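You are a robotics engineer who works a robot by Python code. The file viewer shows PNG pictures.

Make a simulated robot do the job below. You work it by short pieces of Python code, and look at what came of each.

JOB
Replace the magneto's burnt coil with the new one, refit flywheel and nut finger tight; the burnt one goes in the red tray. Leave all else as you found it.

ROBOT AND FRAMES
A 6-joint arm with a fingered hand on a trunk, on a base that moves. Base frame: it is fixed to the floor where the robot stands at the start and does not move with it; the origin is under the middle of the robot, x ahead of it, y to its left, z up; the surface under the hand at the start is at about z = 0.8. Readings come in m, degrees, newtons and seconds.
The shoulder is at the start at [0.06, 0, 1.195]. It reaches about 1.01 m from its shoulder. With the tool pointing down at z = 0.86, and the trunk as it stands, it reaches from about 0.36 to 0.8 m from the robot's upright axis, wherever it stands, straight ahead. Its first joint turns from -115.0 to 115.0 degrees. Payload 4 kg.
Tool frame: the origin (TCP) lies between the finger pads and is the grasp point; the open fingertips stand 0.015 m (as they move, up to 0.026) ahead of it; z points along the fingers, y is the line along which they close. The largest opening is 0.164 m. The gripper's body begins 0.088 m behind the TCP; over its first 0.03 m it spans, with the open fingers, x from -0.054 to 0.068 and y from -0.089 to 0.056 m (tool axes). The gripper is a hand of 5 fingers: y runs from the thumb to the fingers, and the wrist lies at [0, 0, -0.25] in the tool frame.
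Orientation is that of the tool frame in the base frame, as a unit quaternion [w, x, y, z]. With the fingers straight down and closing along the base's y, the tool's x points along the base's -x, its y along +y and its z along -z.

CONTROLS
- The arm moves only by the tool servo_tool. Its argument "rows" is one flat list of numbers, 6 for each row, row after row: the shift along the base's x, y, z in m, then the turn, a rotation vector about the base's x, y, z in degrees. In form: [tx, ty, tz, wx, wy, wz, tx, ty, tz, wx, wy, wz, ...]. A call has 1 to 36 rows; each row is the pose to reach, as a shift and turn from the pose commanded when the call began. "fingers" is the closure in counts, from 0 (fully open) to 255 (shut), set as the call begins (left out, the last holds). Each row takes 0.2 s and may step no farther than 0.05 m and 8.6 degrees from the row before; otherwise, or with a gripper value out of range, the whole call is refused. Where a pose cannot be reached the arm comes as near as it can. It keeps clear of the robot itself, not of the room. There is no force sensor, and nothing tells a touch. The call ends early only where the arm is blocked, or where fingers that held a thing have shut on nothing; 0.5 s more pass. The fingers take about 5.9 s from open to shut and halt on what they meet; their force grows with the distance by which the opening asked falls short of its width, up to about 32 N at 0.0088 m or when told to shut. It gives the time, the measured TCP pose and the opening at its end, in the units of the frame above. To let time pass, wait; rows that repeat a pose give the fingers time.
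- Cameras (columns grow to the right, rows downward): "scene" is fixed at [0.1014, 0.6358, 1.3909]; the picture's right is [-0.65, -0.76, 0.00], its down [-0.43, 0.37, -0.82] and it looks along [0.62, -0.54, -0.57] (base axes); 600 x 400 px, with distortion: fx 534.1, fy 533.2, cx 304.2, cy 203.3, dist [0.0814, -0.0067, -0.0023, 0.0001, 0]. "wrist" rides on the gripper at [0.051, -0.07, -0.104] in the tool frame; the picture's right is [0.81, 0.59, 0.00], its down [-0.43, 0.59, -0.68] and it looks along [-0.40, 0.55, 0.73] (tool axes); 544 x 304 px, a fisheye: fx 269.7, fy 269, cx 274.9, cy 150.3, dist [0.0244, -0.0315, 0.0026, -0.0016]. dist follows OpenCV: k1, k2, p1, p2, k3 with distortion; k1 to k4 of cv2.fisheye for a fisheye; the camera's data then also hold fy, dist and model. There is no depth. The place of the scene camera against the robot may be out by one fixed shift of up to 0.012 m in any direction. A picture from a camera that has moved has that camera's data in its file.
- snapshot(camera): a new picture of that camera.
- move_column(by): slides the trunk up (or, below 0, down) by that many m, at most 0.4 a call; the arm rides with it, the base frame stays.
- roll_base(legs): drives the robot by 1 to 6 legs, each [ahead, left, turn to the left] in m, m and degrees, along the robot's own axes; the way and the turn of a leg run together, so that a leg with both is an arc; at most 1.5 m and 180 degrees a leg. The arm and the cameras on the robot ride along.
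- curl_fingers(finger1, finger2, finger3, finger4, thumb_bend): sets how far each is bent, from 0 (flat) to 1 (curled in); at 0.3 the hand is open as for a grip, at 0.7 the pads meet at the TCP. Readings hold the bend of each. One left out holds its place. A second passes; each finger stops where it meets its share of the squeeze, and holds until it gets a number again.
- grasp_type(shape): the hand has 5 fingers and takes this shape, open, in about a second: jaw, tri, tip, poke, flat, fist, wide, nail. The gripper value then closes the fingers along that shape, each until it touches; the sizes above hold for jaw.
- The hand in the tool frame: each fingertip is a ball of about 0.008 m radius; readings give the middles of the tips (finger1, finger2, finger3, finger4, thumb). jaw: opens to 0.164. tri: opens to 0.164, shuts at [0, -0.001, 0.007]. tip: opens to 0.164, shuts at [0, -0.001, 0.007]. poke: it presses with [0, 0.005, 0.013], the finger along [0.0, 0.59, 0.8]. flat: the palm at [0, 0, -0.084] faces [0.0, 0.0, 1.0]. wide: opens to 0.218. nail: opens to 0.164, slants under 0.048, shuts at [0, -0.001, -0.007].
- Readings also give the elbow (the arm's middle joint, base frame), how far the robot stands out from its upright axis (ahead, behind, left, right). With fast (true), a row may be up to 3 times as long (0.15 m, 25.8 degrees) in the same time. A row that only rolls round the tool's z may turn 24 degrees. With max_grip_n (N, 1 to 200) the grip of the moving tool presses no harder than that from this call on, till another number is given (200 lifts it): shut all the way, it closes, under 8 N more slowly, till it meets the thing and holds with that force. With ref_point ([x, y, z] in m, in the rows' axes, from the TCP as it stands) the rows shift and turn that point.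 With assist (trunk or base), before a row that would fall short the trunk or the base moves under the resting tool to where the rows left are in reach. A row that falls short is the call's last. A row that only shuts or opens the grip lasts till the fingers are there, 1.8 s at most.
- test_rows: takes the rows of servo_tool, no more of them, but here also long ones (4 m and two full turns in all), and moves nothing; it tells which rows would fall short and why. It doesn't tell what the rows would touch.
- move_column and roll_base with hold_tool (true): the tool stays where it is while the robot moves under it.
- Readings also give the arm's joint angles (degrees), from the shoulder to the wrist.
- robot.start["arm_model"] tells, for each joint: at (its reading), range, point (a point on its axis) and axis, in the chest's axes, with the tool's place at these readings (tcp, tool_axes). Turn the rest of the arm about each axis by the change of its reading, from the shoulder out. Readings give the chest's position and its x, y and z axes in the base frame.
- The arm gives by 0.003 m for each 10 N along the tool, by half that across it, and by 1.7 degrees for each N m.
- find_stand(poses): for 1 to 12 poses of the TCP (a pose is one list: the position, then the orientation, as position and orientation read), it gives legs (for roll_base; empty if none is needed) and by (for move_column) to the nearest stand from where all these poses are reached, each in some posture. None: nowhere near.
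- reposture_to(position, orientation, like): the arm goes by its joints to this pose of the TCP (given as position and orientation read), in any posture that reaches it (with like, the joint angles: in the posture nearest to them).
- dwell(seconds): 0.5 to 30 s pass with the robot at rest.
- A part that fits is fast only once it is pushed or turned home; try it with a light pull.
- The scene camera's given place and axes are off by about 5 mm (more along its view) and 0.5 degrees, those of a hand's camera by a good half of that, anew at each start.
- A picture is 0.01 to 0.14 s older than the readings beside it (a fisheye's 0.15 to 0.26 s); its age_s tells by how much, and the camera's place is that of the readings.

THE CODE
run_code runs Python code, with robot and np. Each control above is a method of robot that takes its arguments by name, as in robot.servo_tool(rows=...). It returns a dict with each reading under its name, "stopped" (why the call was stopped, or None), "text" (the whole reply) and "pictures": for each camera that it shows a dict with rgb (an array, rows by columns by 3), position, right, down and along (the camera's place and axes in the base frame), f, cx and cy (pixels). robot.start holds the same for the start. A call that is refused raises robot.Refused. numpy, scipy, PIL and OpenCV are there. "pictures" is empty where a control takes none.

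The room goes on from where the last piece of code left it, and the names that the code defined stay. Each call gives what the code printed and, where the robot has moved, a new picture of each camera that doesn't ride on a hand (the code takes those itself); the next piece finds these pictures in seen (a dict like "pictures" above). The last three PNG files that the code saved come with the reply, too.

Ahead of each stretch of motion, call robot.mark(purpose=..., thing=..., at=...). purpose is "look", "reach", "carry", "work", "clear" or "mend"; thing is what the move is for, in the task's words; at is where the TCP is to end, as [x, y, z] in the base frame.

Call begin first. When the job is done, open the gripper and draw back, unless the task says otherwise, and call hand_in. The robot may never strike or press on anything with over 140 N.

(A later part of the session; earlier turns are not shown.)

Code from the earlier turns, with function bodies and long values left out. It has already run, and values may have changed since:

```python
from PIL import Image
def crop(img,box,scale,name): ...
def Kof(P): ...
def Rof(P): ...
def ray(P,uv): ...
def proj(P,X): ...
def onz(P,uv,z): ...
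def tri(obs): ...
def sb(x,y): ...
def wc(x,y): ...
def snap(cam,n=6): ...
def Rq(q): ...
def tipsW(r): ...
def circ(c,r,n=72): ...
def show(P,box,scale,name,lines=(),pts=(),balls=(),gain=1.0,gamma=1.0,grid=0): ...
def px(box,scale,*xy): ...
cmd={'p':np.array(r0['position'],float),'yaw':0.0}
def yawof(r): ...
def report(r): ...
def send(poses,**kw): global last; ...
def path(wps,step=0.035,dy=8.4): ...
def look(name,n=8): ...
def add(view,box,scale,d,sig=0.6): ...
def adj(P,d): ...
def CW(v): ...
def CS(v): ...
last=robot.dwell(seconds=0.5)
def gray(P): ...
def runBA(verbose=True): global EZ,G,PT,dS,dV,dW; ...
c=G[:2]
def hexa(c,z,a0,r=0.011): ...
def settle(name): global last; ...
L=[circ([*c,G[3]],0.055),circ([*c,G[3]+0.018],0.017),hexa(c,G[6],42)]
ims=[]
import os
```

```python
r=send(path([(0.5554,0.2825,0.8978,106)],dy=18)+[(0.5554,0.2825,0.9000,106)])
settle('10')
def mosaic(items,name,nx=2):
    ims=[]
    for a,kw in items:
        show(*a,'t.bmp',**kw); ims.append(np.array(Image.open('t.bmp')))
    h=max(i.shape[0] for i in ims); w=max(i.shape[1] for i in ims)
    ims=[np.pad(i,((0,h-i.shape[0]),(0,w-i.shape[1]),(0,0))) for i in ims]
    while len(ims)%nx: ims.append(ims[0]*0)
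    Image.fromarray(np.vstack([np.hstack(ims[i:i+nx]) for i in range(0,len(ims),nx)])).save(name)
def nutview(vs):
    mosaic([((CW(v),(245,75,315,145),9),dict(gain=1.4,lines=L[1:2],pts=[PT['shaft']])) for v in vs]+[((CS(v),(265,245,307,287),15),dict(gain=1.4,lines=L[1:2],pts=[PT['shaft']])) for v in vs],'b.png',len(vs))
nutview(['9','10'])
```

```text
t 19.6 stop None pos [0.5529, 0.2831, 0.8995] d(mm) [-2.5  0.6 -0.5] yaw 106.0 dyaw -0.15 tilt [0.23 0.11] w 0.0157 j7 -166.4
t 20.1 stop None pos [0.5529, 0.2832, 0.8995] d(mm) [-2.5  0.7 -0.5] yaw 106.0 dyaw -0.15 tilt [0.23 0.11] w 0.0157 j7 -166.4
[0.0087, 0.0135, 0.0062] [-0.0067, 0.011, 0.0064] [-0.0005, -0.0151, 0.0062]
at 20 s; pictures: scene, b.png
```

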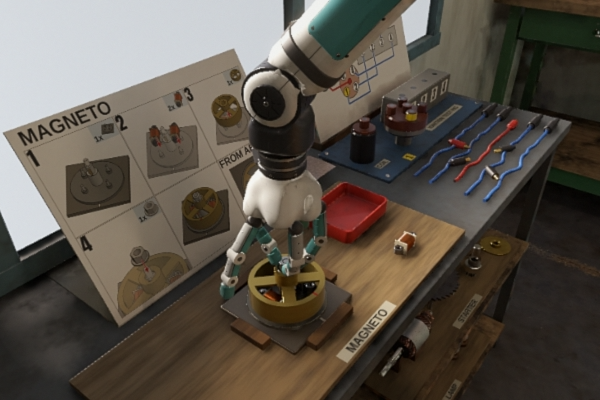

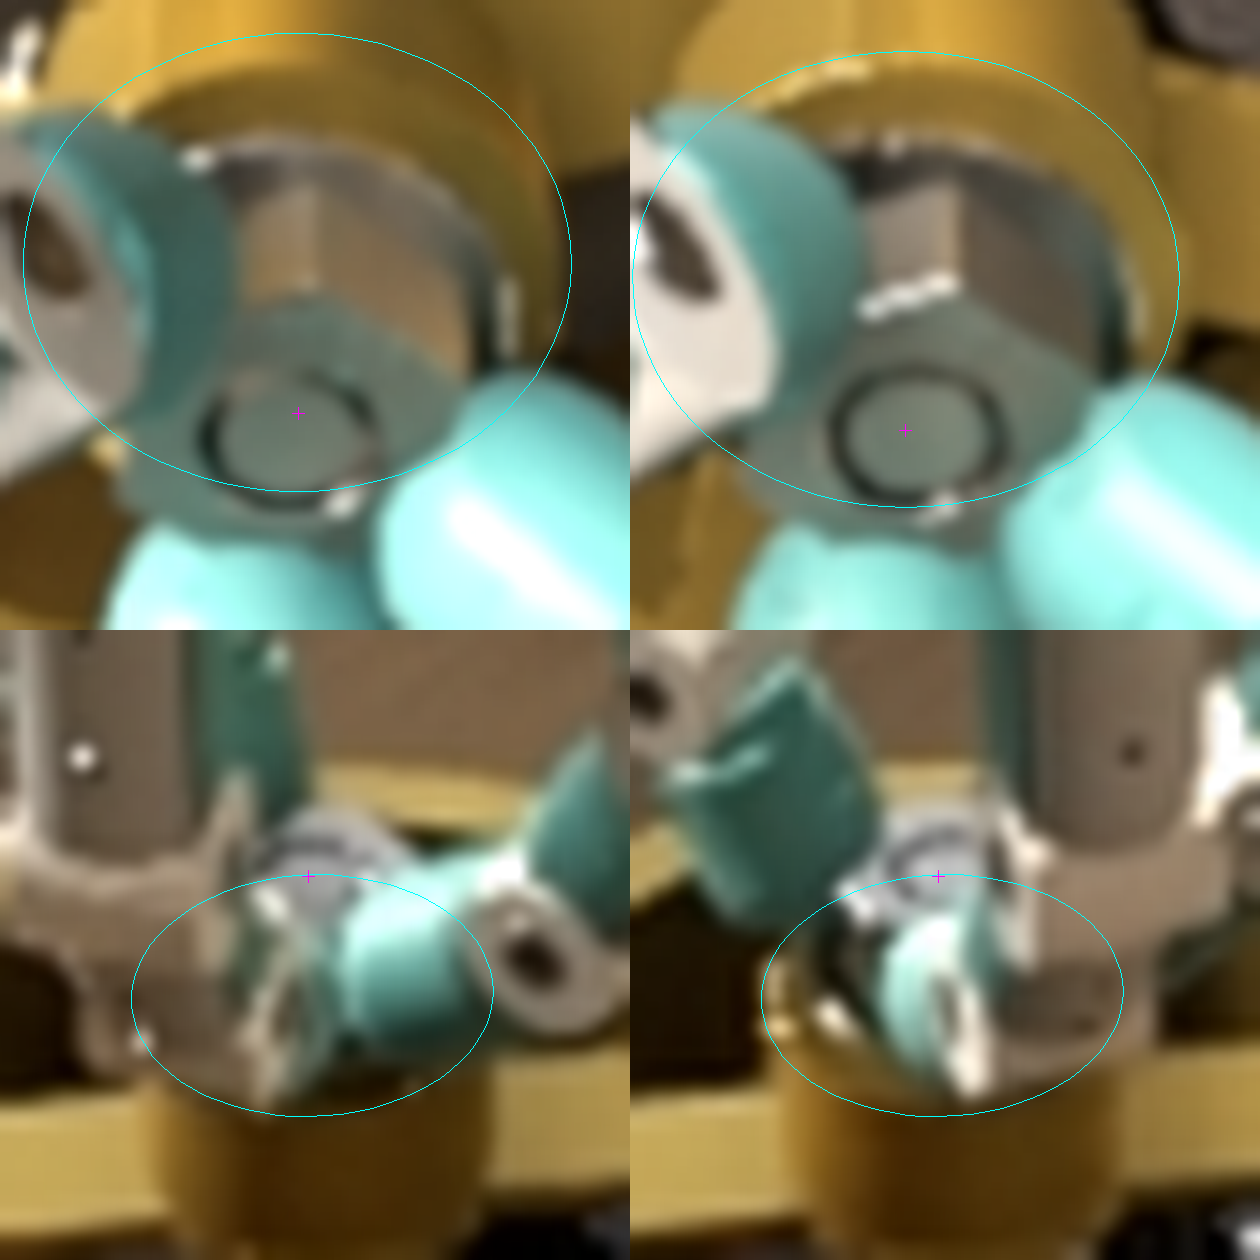

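```python
def here(): return (*cmd['p'],cmd['yaw'])
r=send([(0.5554,0.2825,0.8975,106)]*2,fingers=204)
r=send(path([(0.5554,0.2825,0.8975,-209)],dy=23))
r=send([here()],fingers=255,max_grip_n=14)
settle('11')
r=send(path([(0.5554,0.2825,0.8975,106)],dy=21)+[(0.5554,0.2825,0.9010,106)])
settle('12')
nutview(['11','12'])
```

```text
t 21.0 stop None pos [0.5553, 0.2815, 0.8988] d(mm) [-0.1 -1.   1.3] yaw 106.0 dyaw -0.15 tilt [ 0.34 -0.12] w 0.0235 j7 -166.2
t 24.4 stop None pos [0.5551, 0.282, 0.8985] d(mm) [-0.3 -0.5  1. ] yaw -209.0 dyaw -0.32 tilt [-0.28 -0.16] w 0.0328 j7 148.6
t 25.9 stop None pos [0.5552, 0.2818, 0.8987] d(mm) [-0.2 -0.7  1.2] yaw -209.0 dyaw 0.04 tilt [-0.28 -0.16] w 0.0149 j7 148.4
t 26.4 stop None pos [0.5552, 0.2818, 0.8988] d(mm) [-0.2 -0.7  1.3] yaw -209.0 dyaw 0.04 tilt [-0.17 -0.19] w 0.0149 j7 148.5
[0.0088, 0.013, 0.0071] [-0.009, 0.0125, 0.0072] [0.0004, -0.0157, 0.0064]
t 30.0 stop None pos [0.5539, 0.2824, 0.8992] d(mm) [-1.5 -0.1 -1.8] yaw 106.0 dyaw 0.26 tilt [-0.3  -0.21] w 0.0154 j7 -166.9
t 30.6 stop None pos [0.5541, 0.2823, 0.8992] d(mm) [-1.3 -0.2 -1.8] yaw 106.0 dyaw 0.26 tilt [-0.3  -0.21] w 0.0153 j7 -166.9
[0.0097, 0.0123, 0.0072] [-0.0072, 0.0125, 0.006] [-0.0006, -0.0163, 0.0061]
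at 31 s; pictures: scene, b.png
```

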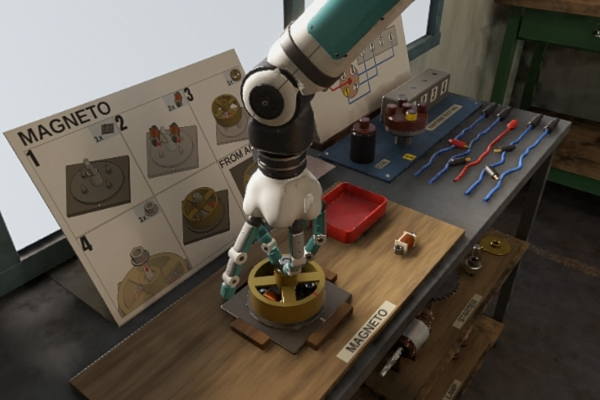

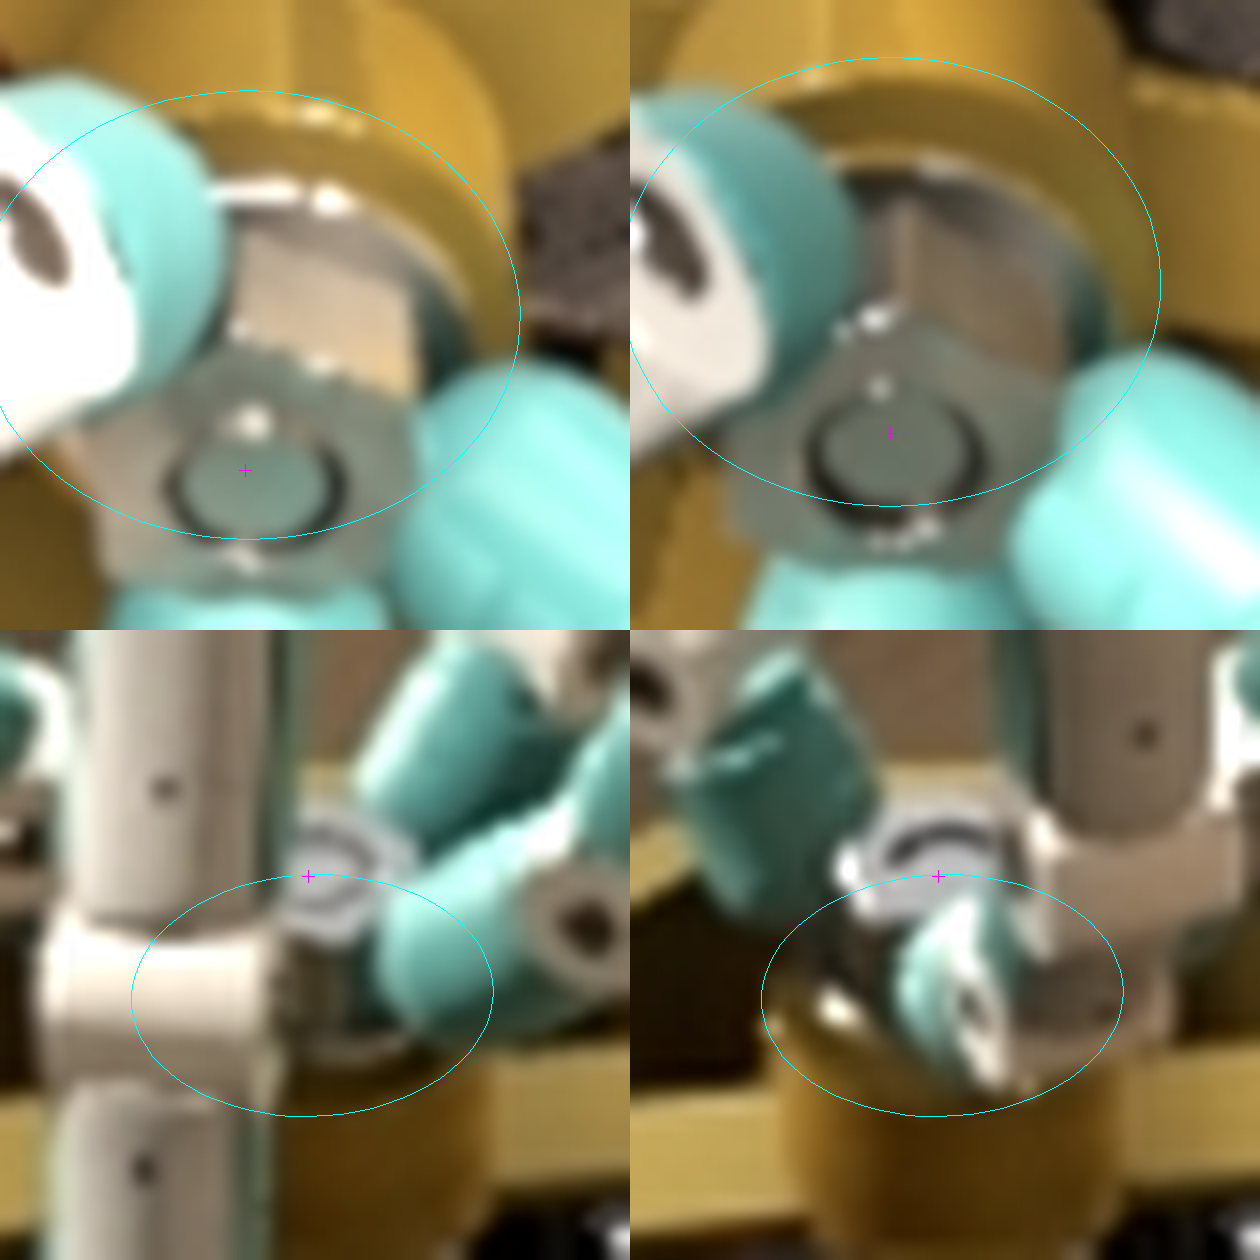

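```python
zn=0.8975; turned=600
def unstroke(name):
    global zn,turned
    zn+=0.0008
    send([(0.5554,0.2822,zn,106)]*2,fingers=204)
    send(path([(0.5554,0.2822,zn,-200)],dy=23))
    a=send([here()],fingers=255,max_grip_n=14)
    send(path([(0.5554,0.2822,zn+0.0008,106)],dy=21)+[(0.5554,0.2822,zn+0.0038,106)])
    settle(name); turned+=300
    print('rise',last['position'][2]-a['position'][2]); return last['position'][2]-a['position'][2]
unstroke('13')
nutview(['12','13'])
```

```text
t 31.4 stop None pos [0.5544, 0.2799, 0.8989] d(mm) [-1.  -2.3  0.6] yaw 106.0 dyaw 0.1 tilt [-0.32 -0.05] w 0.021 j7 -166.8
t 34.8 stop None pos [0.5542, 0.2801, 0.8997] d(mm) [-1.2 -2.1  1.4] yaw -200.0 dyaw -0.28 tilt [-0.11  0.02] w 0.0328 j7 139.4
t 36.5 stop None pos [0.5531, 0.2803, 0.8996] d(mm) [-2.3 -1.9  1.3] yaw -200.0 dyaw 0.08 tilt [-0.13 -0.09] w 0.0141 j7 139.4
t 40.1 stop None pos [0.5538, 0.282, 0.9009] d(mm) [-1.6 -0.2 -1.2] yaw 106.0 dyaw 0.26 tilt [-0.16 -0.02] w 0.0143 j7 -166.8
t 40.6 stop None pos [0.5538, 0.282, 0.901] d(mm) [-1.6 -0.2 -1.1] yaw 106.0 dyaw 0.26 tilt [-0.3  -0.21] w 0.0141 j7 -166.8
[0.0099, 0.012, 0.0072] [-0.0068, 0.0113, 0.0049] [-0.0005, -0.0163, 0.0072]
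rise 0.0014000000000000679
at 41 s; pictures: scene, b.png
```

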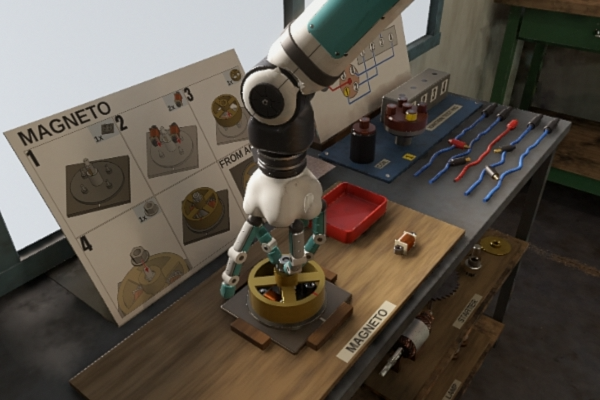

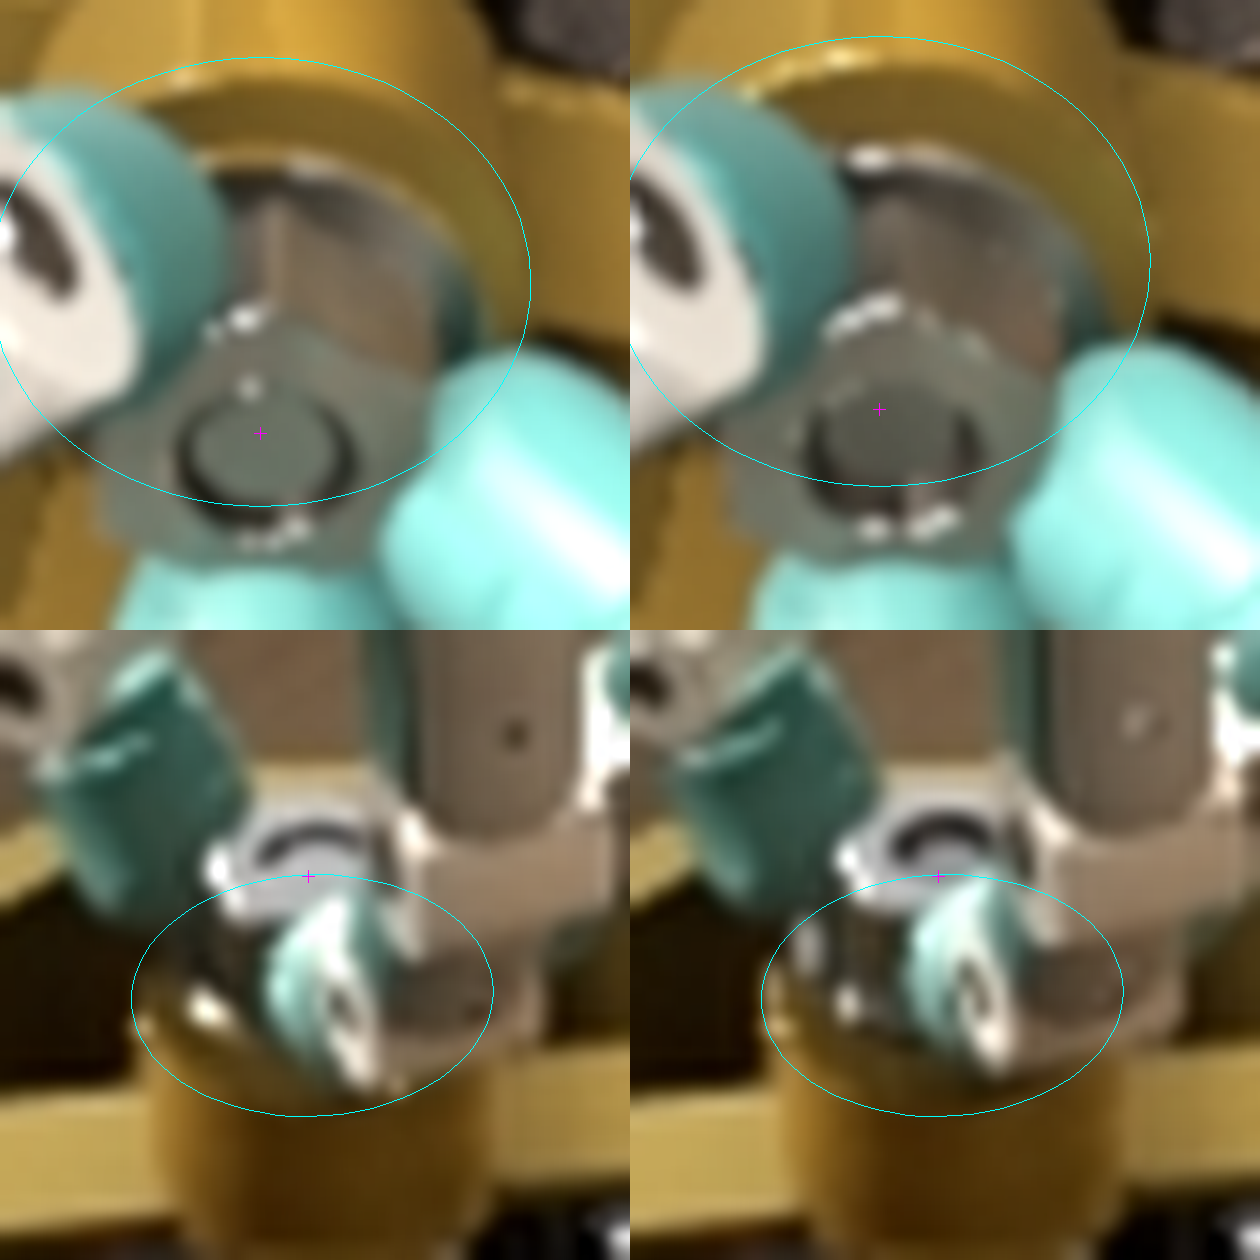

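```python
unstroke('14')
nutview(['13','14'])
```

```text
t 41.5 stop None pos [0.5548, 0.281, 0.9006] d(mm) [-0.6 -1.2  1.5] yaw 106.0 dyaw 0.1 tilt [-0.07 -0.09] w 0.0191 j7 -166.5
t 45.0 stop None pos [0.5555, 0.2816, 0.9009] d(mm) [ 0.1 -0.6  1.8] yaw -200.0 dyaw -0.15 tilt [-0.02 -0.11] w 0.0342 j7 139.5
t 46.7 stop None pos [0.5552, 0.2811, 0.9014] d(mm) [-0.2 -1.1  2.3] yaw -200.0 dyaw -0.04 tilt [-0.13 -0.09] w 0.0159 j7 139.5
t 50.4 stop None pos [0.5548, 0.282, 0.9013] d(mm) [-0.6 -0.2 -1.6] yaw 106.0 dyaw 0.26 tilt [-0.07 -0.09] w 0.016 j7 -166.8
t 50.9 stop None pos [0.5548, 0.282, 0.9013] d(mm) [-0.6 -0.2 -1.6] yaw 106.0 dyaw 0.1 tilt [-0.23 -0.11] w 0.016 j7 -166.7
[0.009, 0.012, 0.0072] [-0.0081, 0.01, 0.0051] [0.0001, -0.0158, 0.0069]
rise -9.999999999998899e-05
at 51 s; pictures: scene, b.png
```

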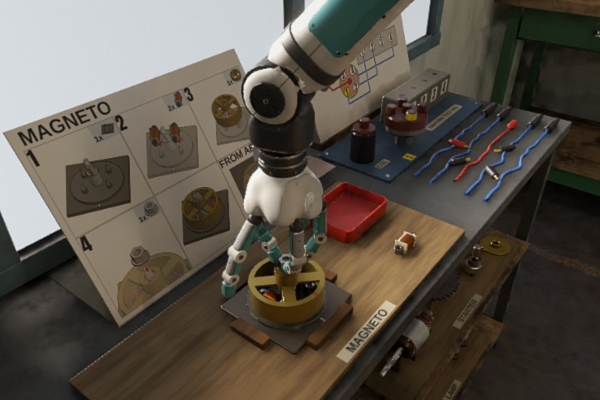

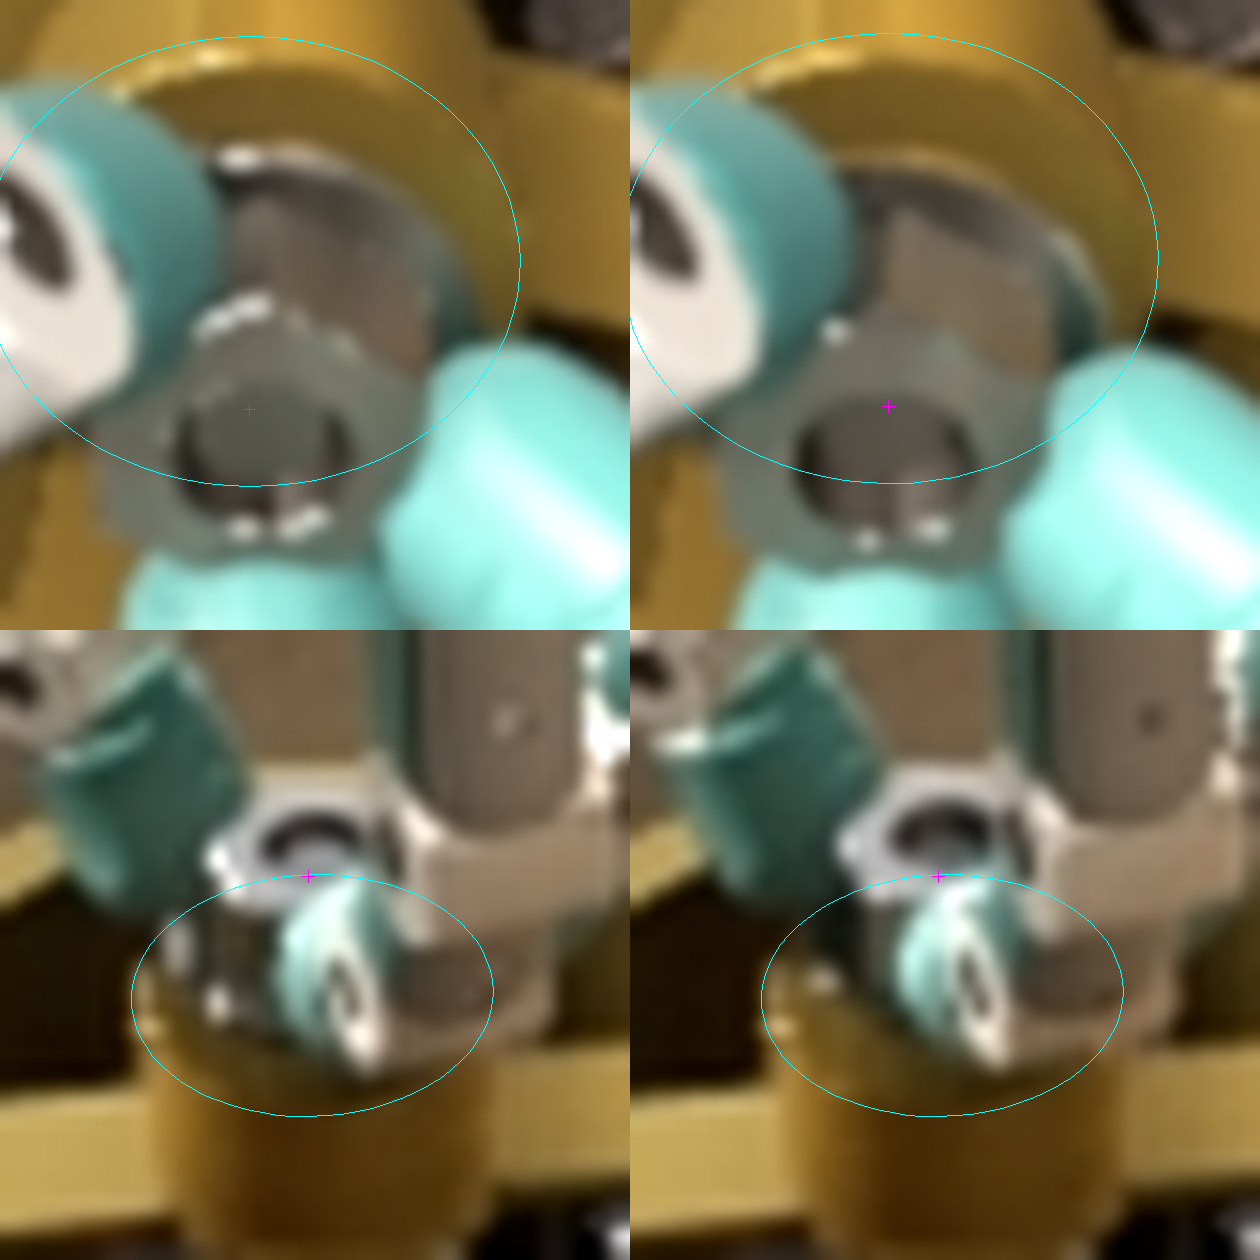

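```python
def unstroke(name):
    global zn,turned
    zn=0.8942+turned/360*0.0015+0.0018
    send([(0.5554,0.2822,zn,106)]*2,fingers=204)
    send(path([(0.5554,0.2822,zn,-200)],dy=23))
    a=send([here()],fingers=255,max_grip_n=14)
    send(path([(0.5554,0.2822,zn+0.0015,106)],dy=21)+[(0.5554,0.2822,zn+0.0043,106)])
    settle(name); turned+=300
    print('rise',last['position'][2]-a['position'][2]); return last['position'][2]-a['position'][2]
unstroke('15')
nutview(['14','15'])
```

```text
t 51.9 stop None pos [0.5542, 0.2798, 0.9022] d(mm) [-1.2 -2.4  1.2] yaw 106.0 dyaw -0.06 tilt [ 0.02 -0.16] w 0.028 j7 -166.5
t 55.2 stop None pos [0.5553, 0.2797, 0.9011] d(mm) [-0.1 -2.5  0.1] yaw -200.0 dyaw -0.15 tilt [-0.23  0.04] w 0.0344 j7 139.3
t 56.9 stop None pos [0.5551, 0.2821, 0.9018] d(mm) [-0.3 -0.1  0.8] yaw -200.0 dyaw 0.19 tilt [-0.25 -0.07] w 0.016 j7 139.1
t 60.6 stop None pos [0.5543, 0.2819, 0.9057] d(mm) [-1.1 -0.3  0.4] yaw 106.0 dyaw 0.26 tilt [0. 0.] w 0.0157 j7 -166.8
t 61.1 stop None pos [0.5544, 0.2815, 0.906] d(mm) [-1.  -0.7  0.7] yaw 106.0 dyaw 0.1 tilt [0. 0.] w 0.0161 j7 -166.8
[0.0095, 0.0114, 0.0065] [-0.0066, 0.0122, 0.0052] [0.0001, -0.0154, 0.0055]
rise 0.0041999999999999815
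at 61 s; pictures: scene, b.png
```

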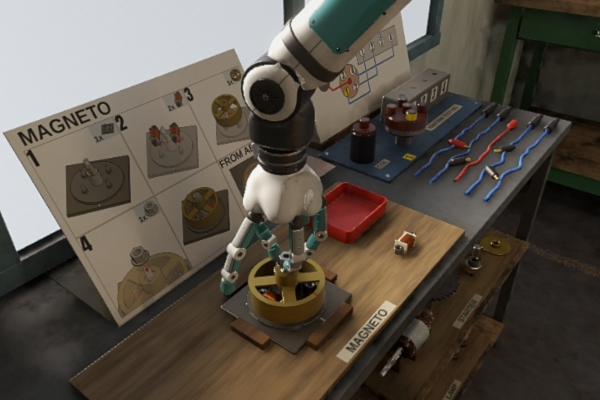

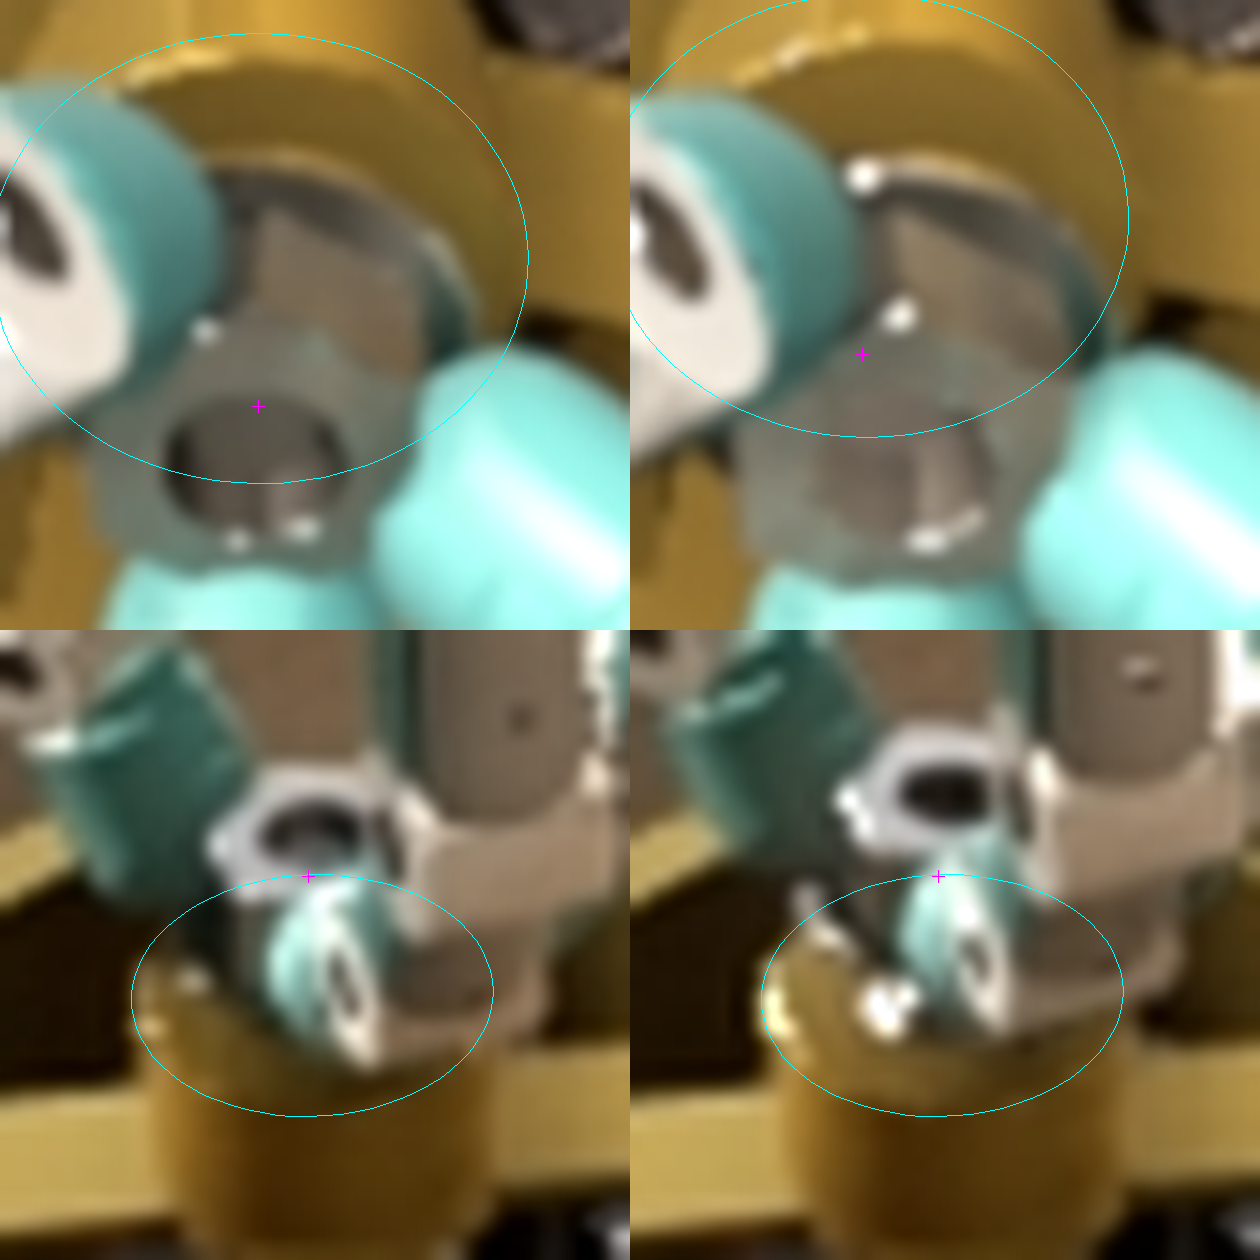

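```python
robot.mark(purpose='carry',thing='nut',at=[0.5337,0.138,0.829])
r=send(path([(0.5554,0.2822,0.922,106,0.008),(0.550,0.245,0.930,90),(0.538,0.165,0.910,48),(0.5337,0.140,0.875,40),(0.5337,0.140,0.842,40,0.018)]))
settle('16')
show(CW('16'),(0,0,544,304),2.5,'a.png',gain=1.2)
show(CS('16'),(230,170,430,330),6,'b.png',gain=1.4,pts=[PT['shaft']])
```

```text
t 64.4 stop None pos [0.5334, 0.1376, 0.844] d(mm) [-0.3 -2.4  2. ] yaw 40.0 dyaw 0.24 tilt [-0.14 -0.29] w 0.0156 j7 -113.4
t 64.9 stop None pos [0.5333, 0.1378, 0.8442] d(mm) [-0.4 -2.2  2.2] yaw 40.0 dyaw 0.24 tilt [ 0.01 -0.36] w 0.0156 j7 -113.3
[0.0084, 0.0128, 0.0058] [-0.0094, 0.0116, 0.0057] [-0.0005, -0.0159, 0.007]
at 65 s; pictures: scene, a.png, b.png
```

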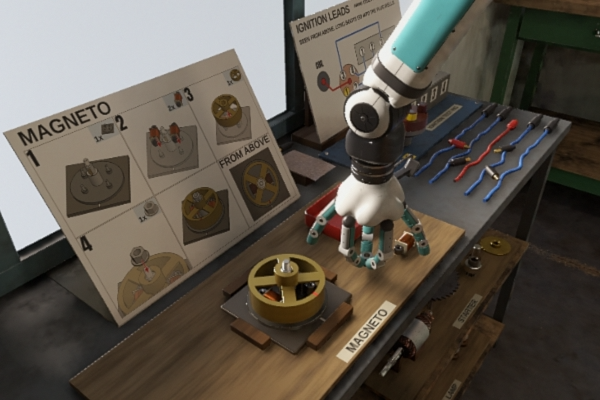

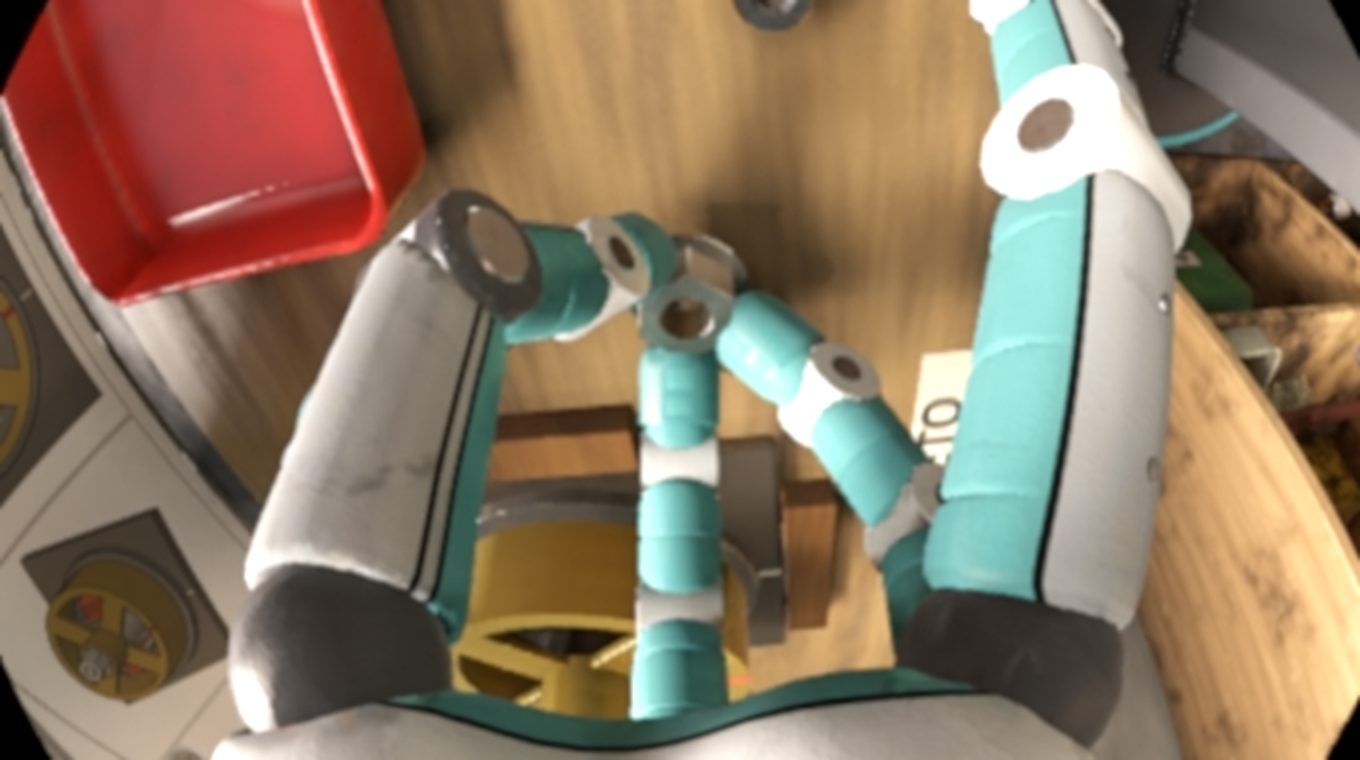

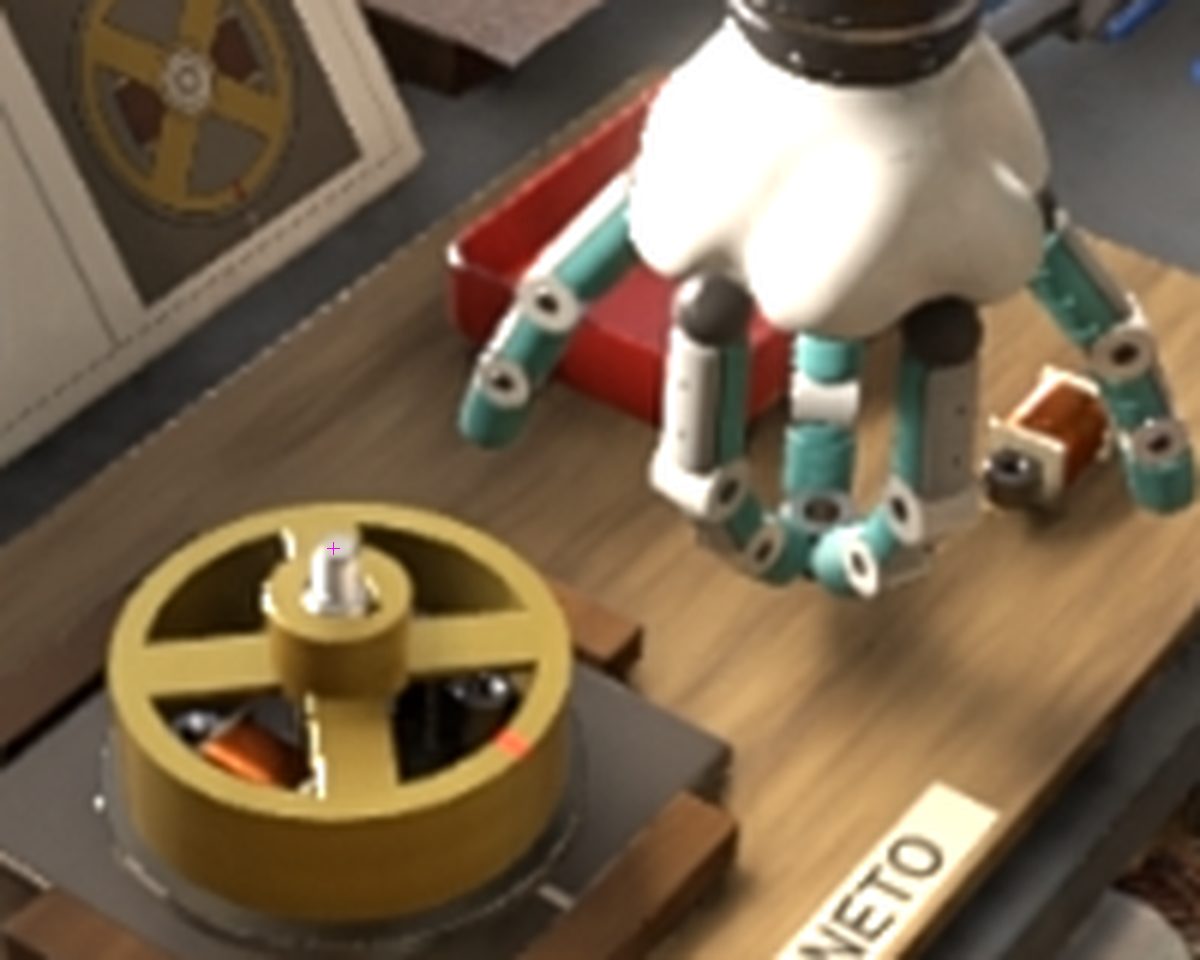

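```python
r=send(path([(0.5337,0.140,0.8266,40,0.006)]))
robot.mark(purpose='clear',thing='nut',at=[0.5337,0.138,0.87])
r=send([here()],fingers=200)
r=send(path([(0.5337,0.140,0.865,40,0.02)]),fingers=168)
settle('17')
robot.mark(purpose='reach',thing='flywheel',at=[0.5554,0.2804,0.8805])
r=send(path([(0.537,0.165,0.915,24),(0.552,0.262,0.928,-10),(0.5554,0.2824,0.918,-18)]))
settle('18')
show(CW('17'),(170,0,370,150),6,'a.png',gain=1.2)
show(CW('18'),(170,0,370,170),6,'b.png',gain=1.3,lines=L[:2],pts=[PT[k] for k in PT if k[0] in 'ws'])
```

```text
t 65.9 stop None pos [0.5325, 0.1382, 0.8269] d(mm) [-1.2 -1.8  0.3] yaw 40.0 dyaw 0.24 tilt [ 0.01 -0.36] w 0.016 j7 -113.3
t 67.4 stop None pos [0.5325, 0.1382, 0.827] d(mm) [-1.2 -1.8  0.4] yaw 40.0 dyaw 0.24 tilt [ 0.01 -0.36] w 0.0351 j7 -113.3
t 68.3 stop None pos [0.5345, 0.1397, 0.8671] d(mm) [ 0.8 -0.3  2.1] yaw 40.0 dyaw 0.24 tilt [ 0.01 -0.36] w 0.0545 j7 -113.3
t 68.8 stop None pos [0.5345, 0.1396, 0.8668] d(mm) [ 0.8 -0.4  1.8] yaw 40.0 dyaw 0.24 tilt [ 0.01 -0.36] w 0.0547 j7 -113.3
[0.0206, 0.0289, 0.0068] [-0.0206, 0.029, 0.0065] [-0.0006, -0.0364, 0.0064]
t 70.8 stop None pos [0.5549, 0.2807, 0.9178] d(mm) [-0.5 -1.7 -0.2] yaw -18.0 dyaw -0.17 tilt [-0.26 -0.19] w 0.0547 j7 -42.2
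t 71.3 stop None pos [0.5551, 0.2812, 0.9182] d(mm) [-0.3 -1.2  0.2] yaw -18.0 dyaw -0.06 tilt [-0.13 -0.1 ] w 0.0547 j7 -42.4
[0.0206, 0.0289, 0.0068] [-0.0206, 0.029, 0.0065] [-0.0006, -0.0364, 0.0064]
at 71 s; pictures: scene, a.png, b.png
```

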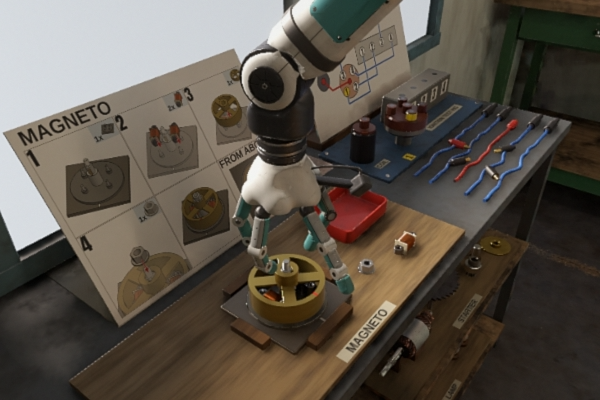

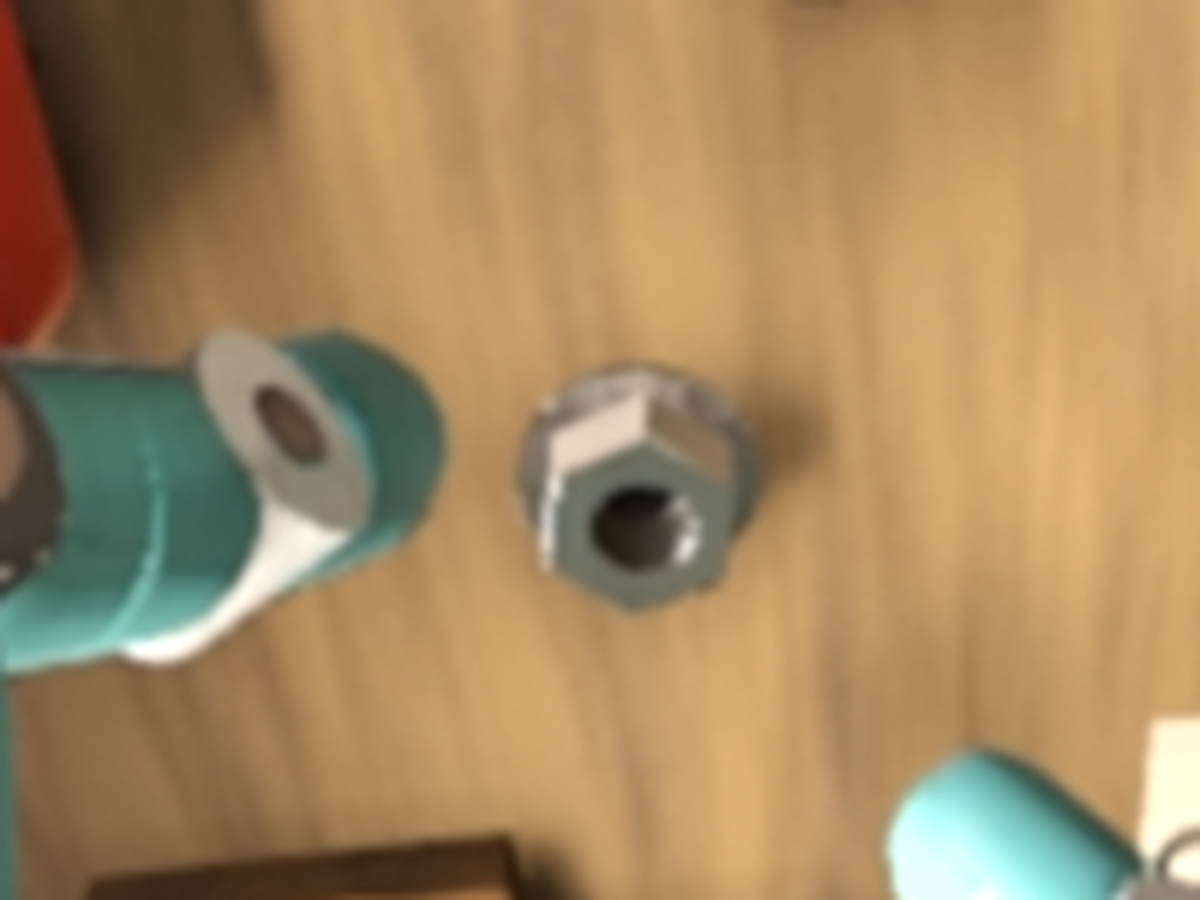

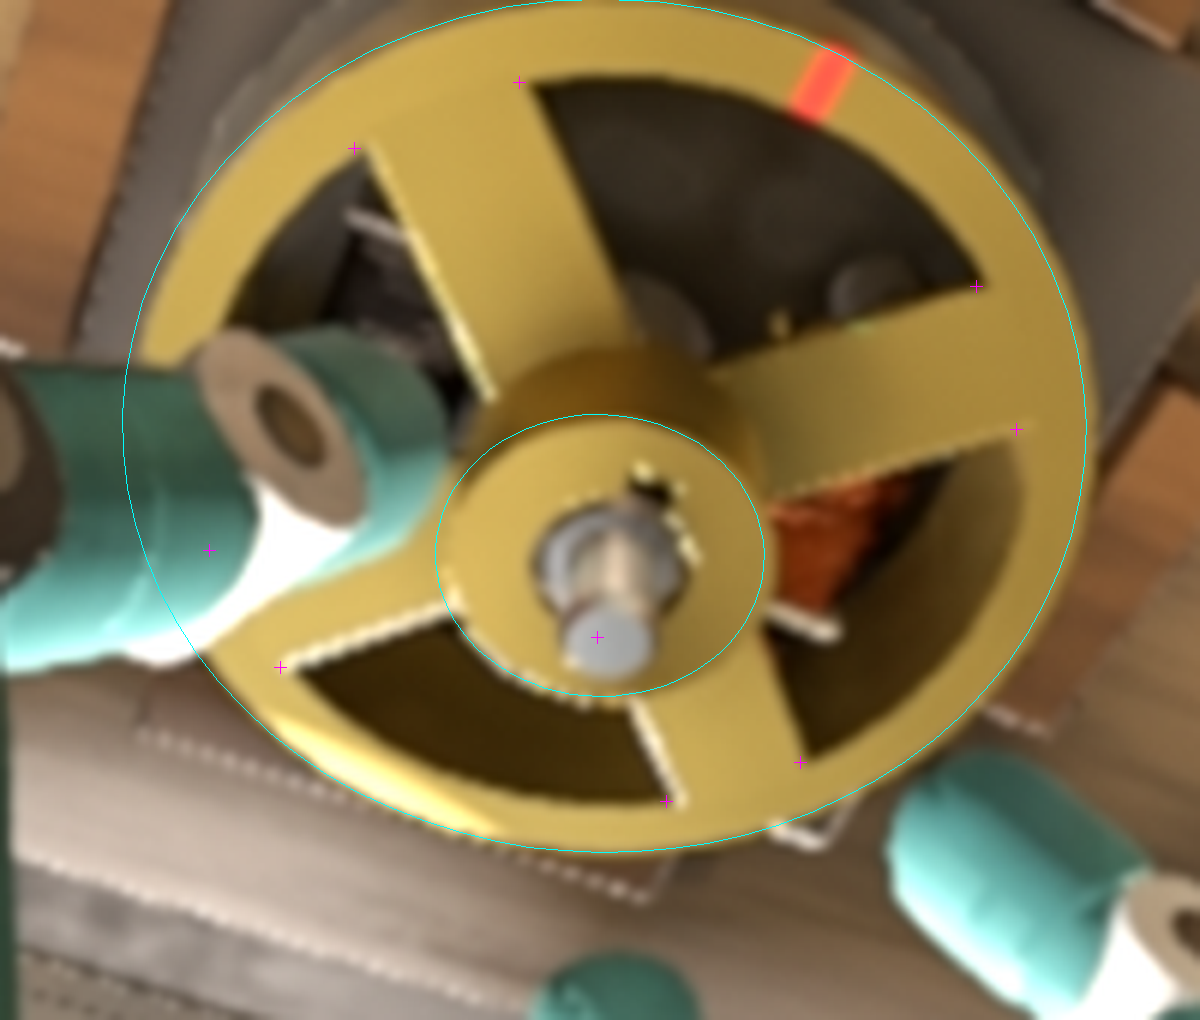

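```python
r=send(path([(0.5552,0.2824,0.8795,-18,0.014)]))
r=send([here()],fingers=255,max_grip_n=26)
settle('19')
show(CW('19'),(150,20,410,240),5,'b.png',gain=1.3,lines=L[:2],pts=[PT[k] for k in PT if k[0] in 'ws'],balls=tipsW(last))
show(CS('19'),(230,220,350,350),8,'a.png',gain=1.4,lines=L[:2],pts=[PT['shaft']])
```

```text
t 72.2 stop None pos [0.5548, 0.2814, 0.8789] d(mm) [-0.4 -1.  -0.6] yaw -18.0 dyaw -0.06 tilt [-0.13 -0.1 ] w 0.0547 j7 -42.5
t 74.1 stop None pos [0.5547, 0.2814, 0.8786] d(mm) [-0.5 -1.  -0.9] yaw -18.0 dyaw 0.05 tilt [-0.11  0.02] w 0.0294 j7 -42.5
t 74.6 stop None pos [0.5547, 0.2814, 0.8786] d(mm) [-0.5 -1.  -0.9] yaw -18.0 dyaw 0.05 tilt [-0.13 -0.1 ] w 0.0295 j7 -42.5
[0.0131, 0.0186, 0.0054] [-0.0125, 0.0178, 0.0053] [-0.0004, -0.0216, 0.0062]
at 75 s; pictures: scene, b.png, a.png
```

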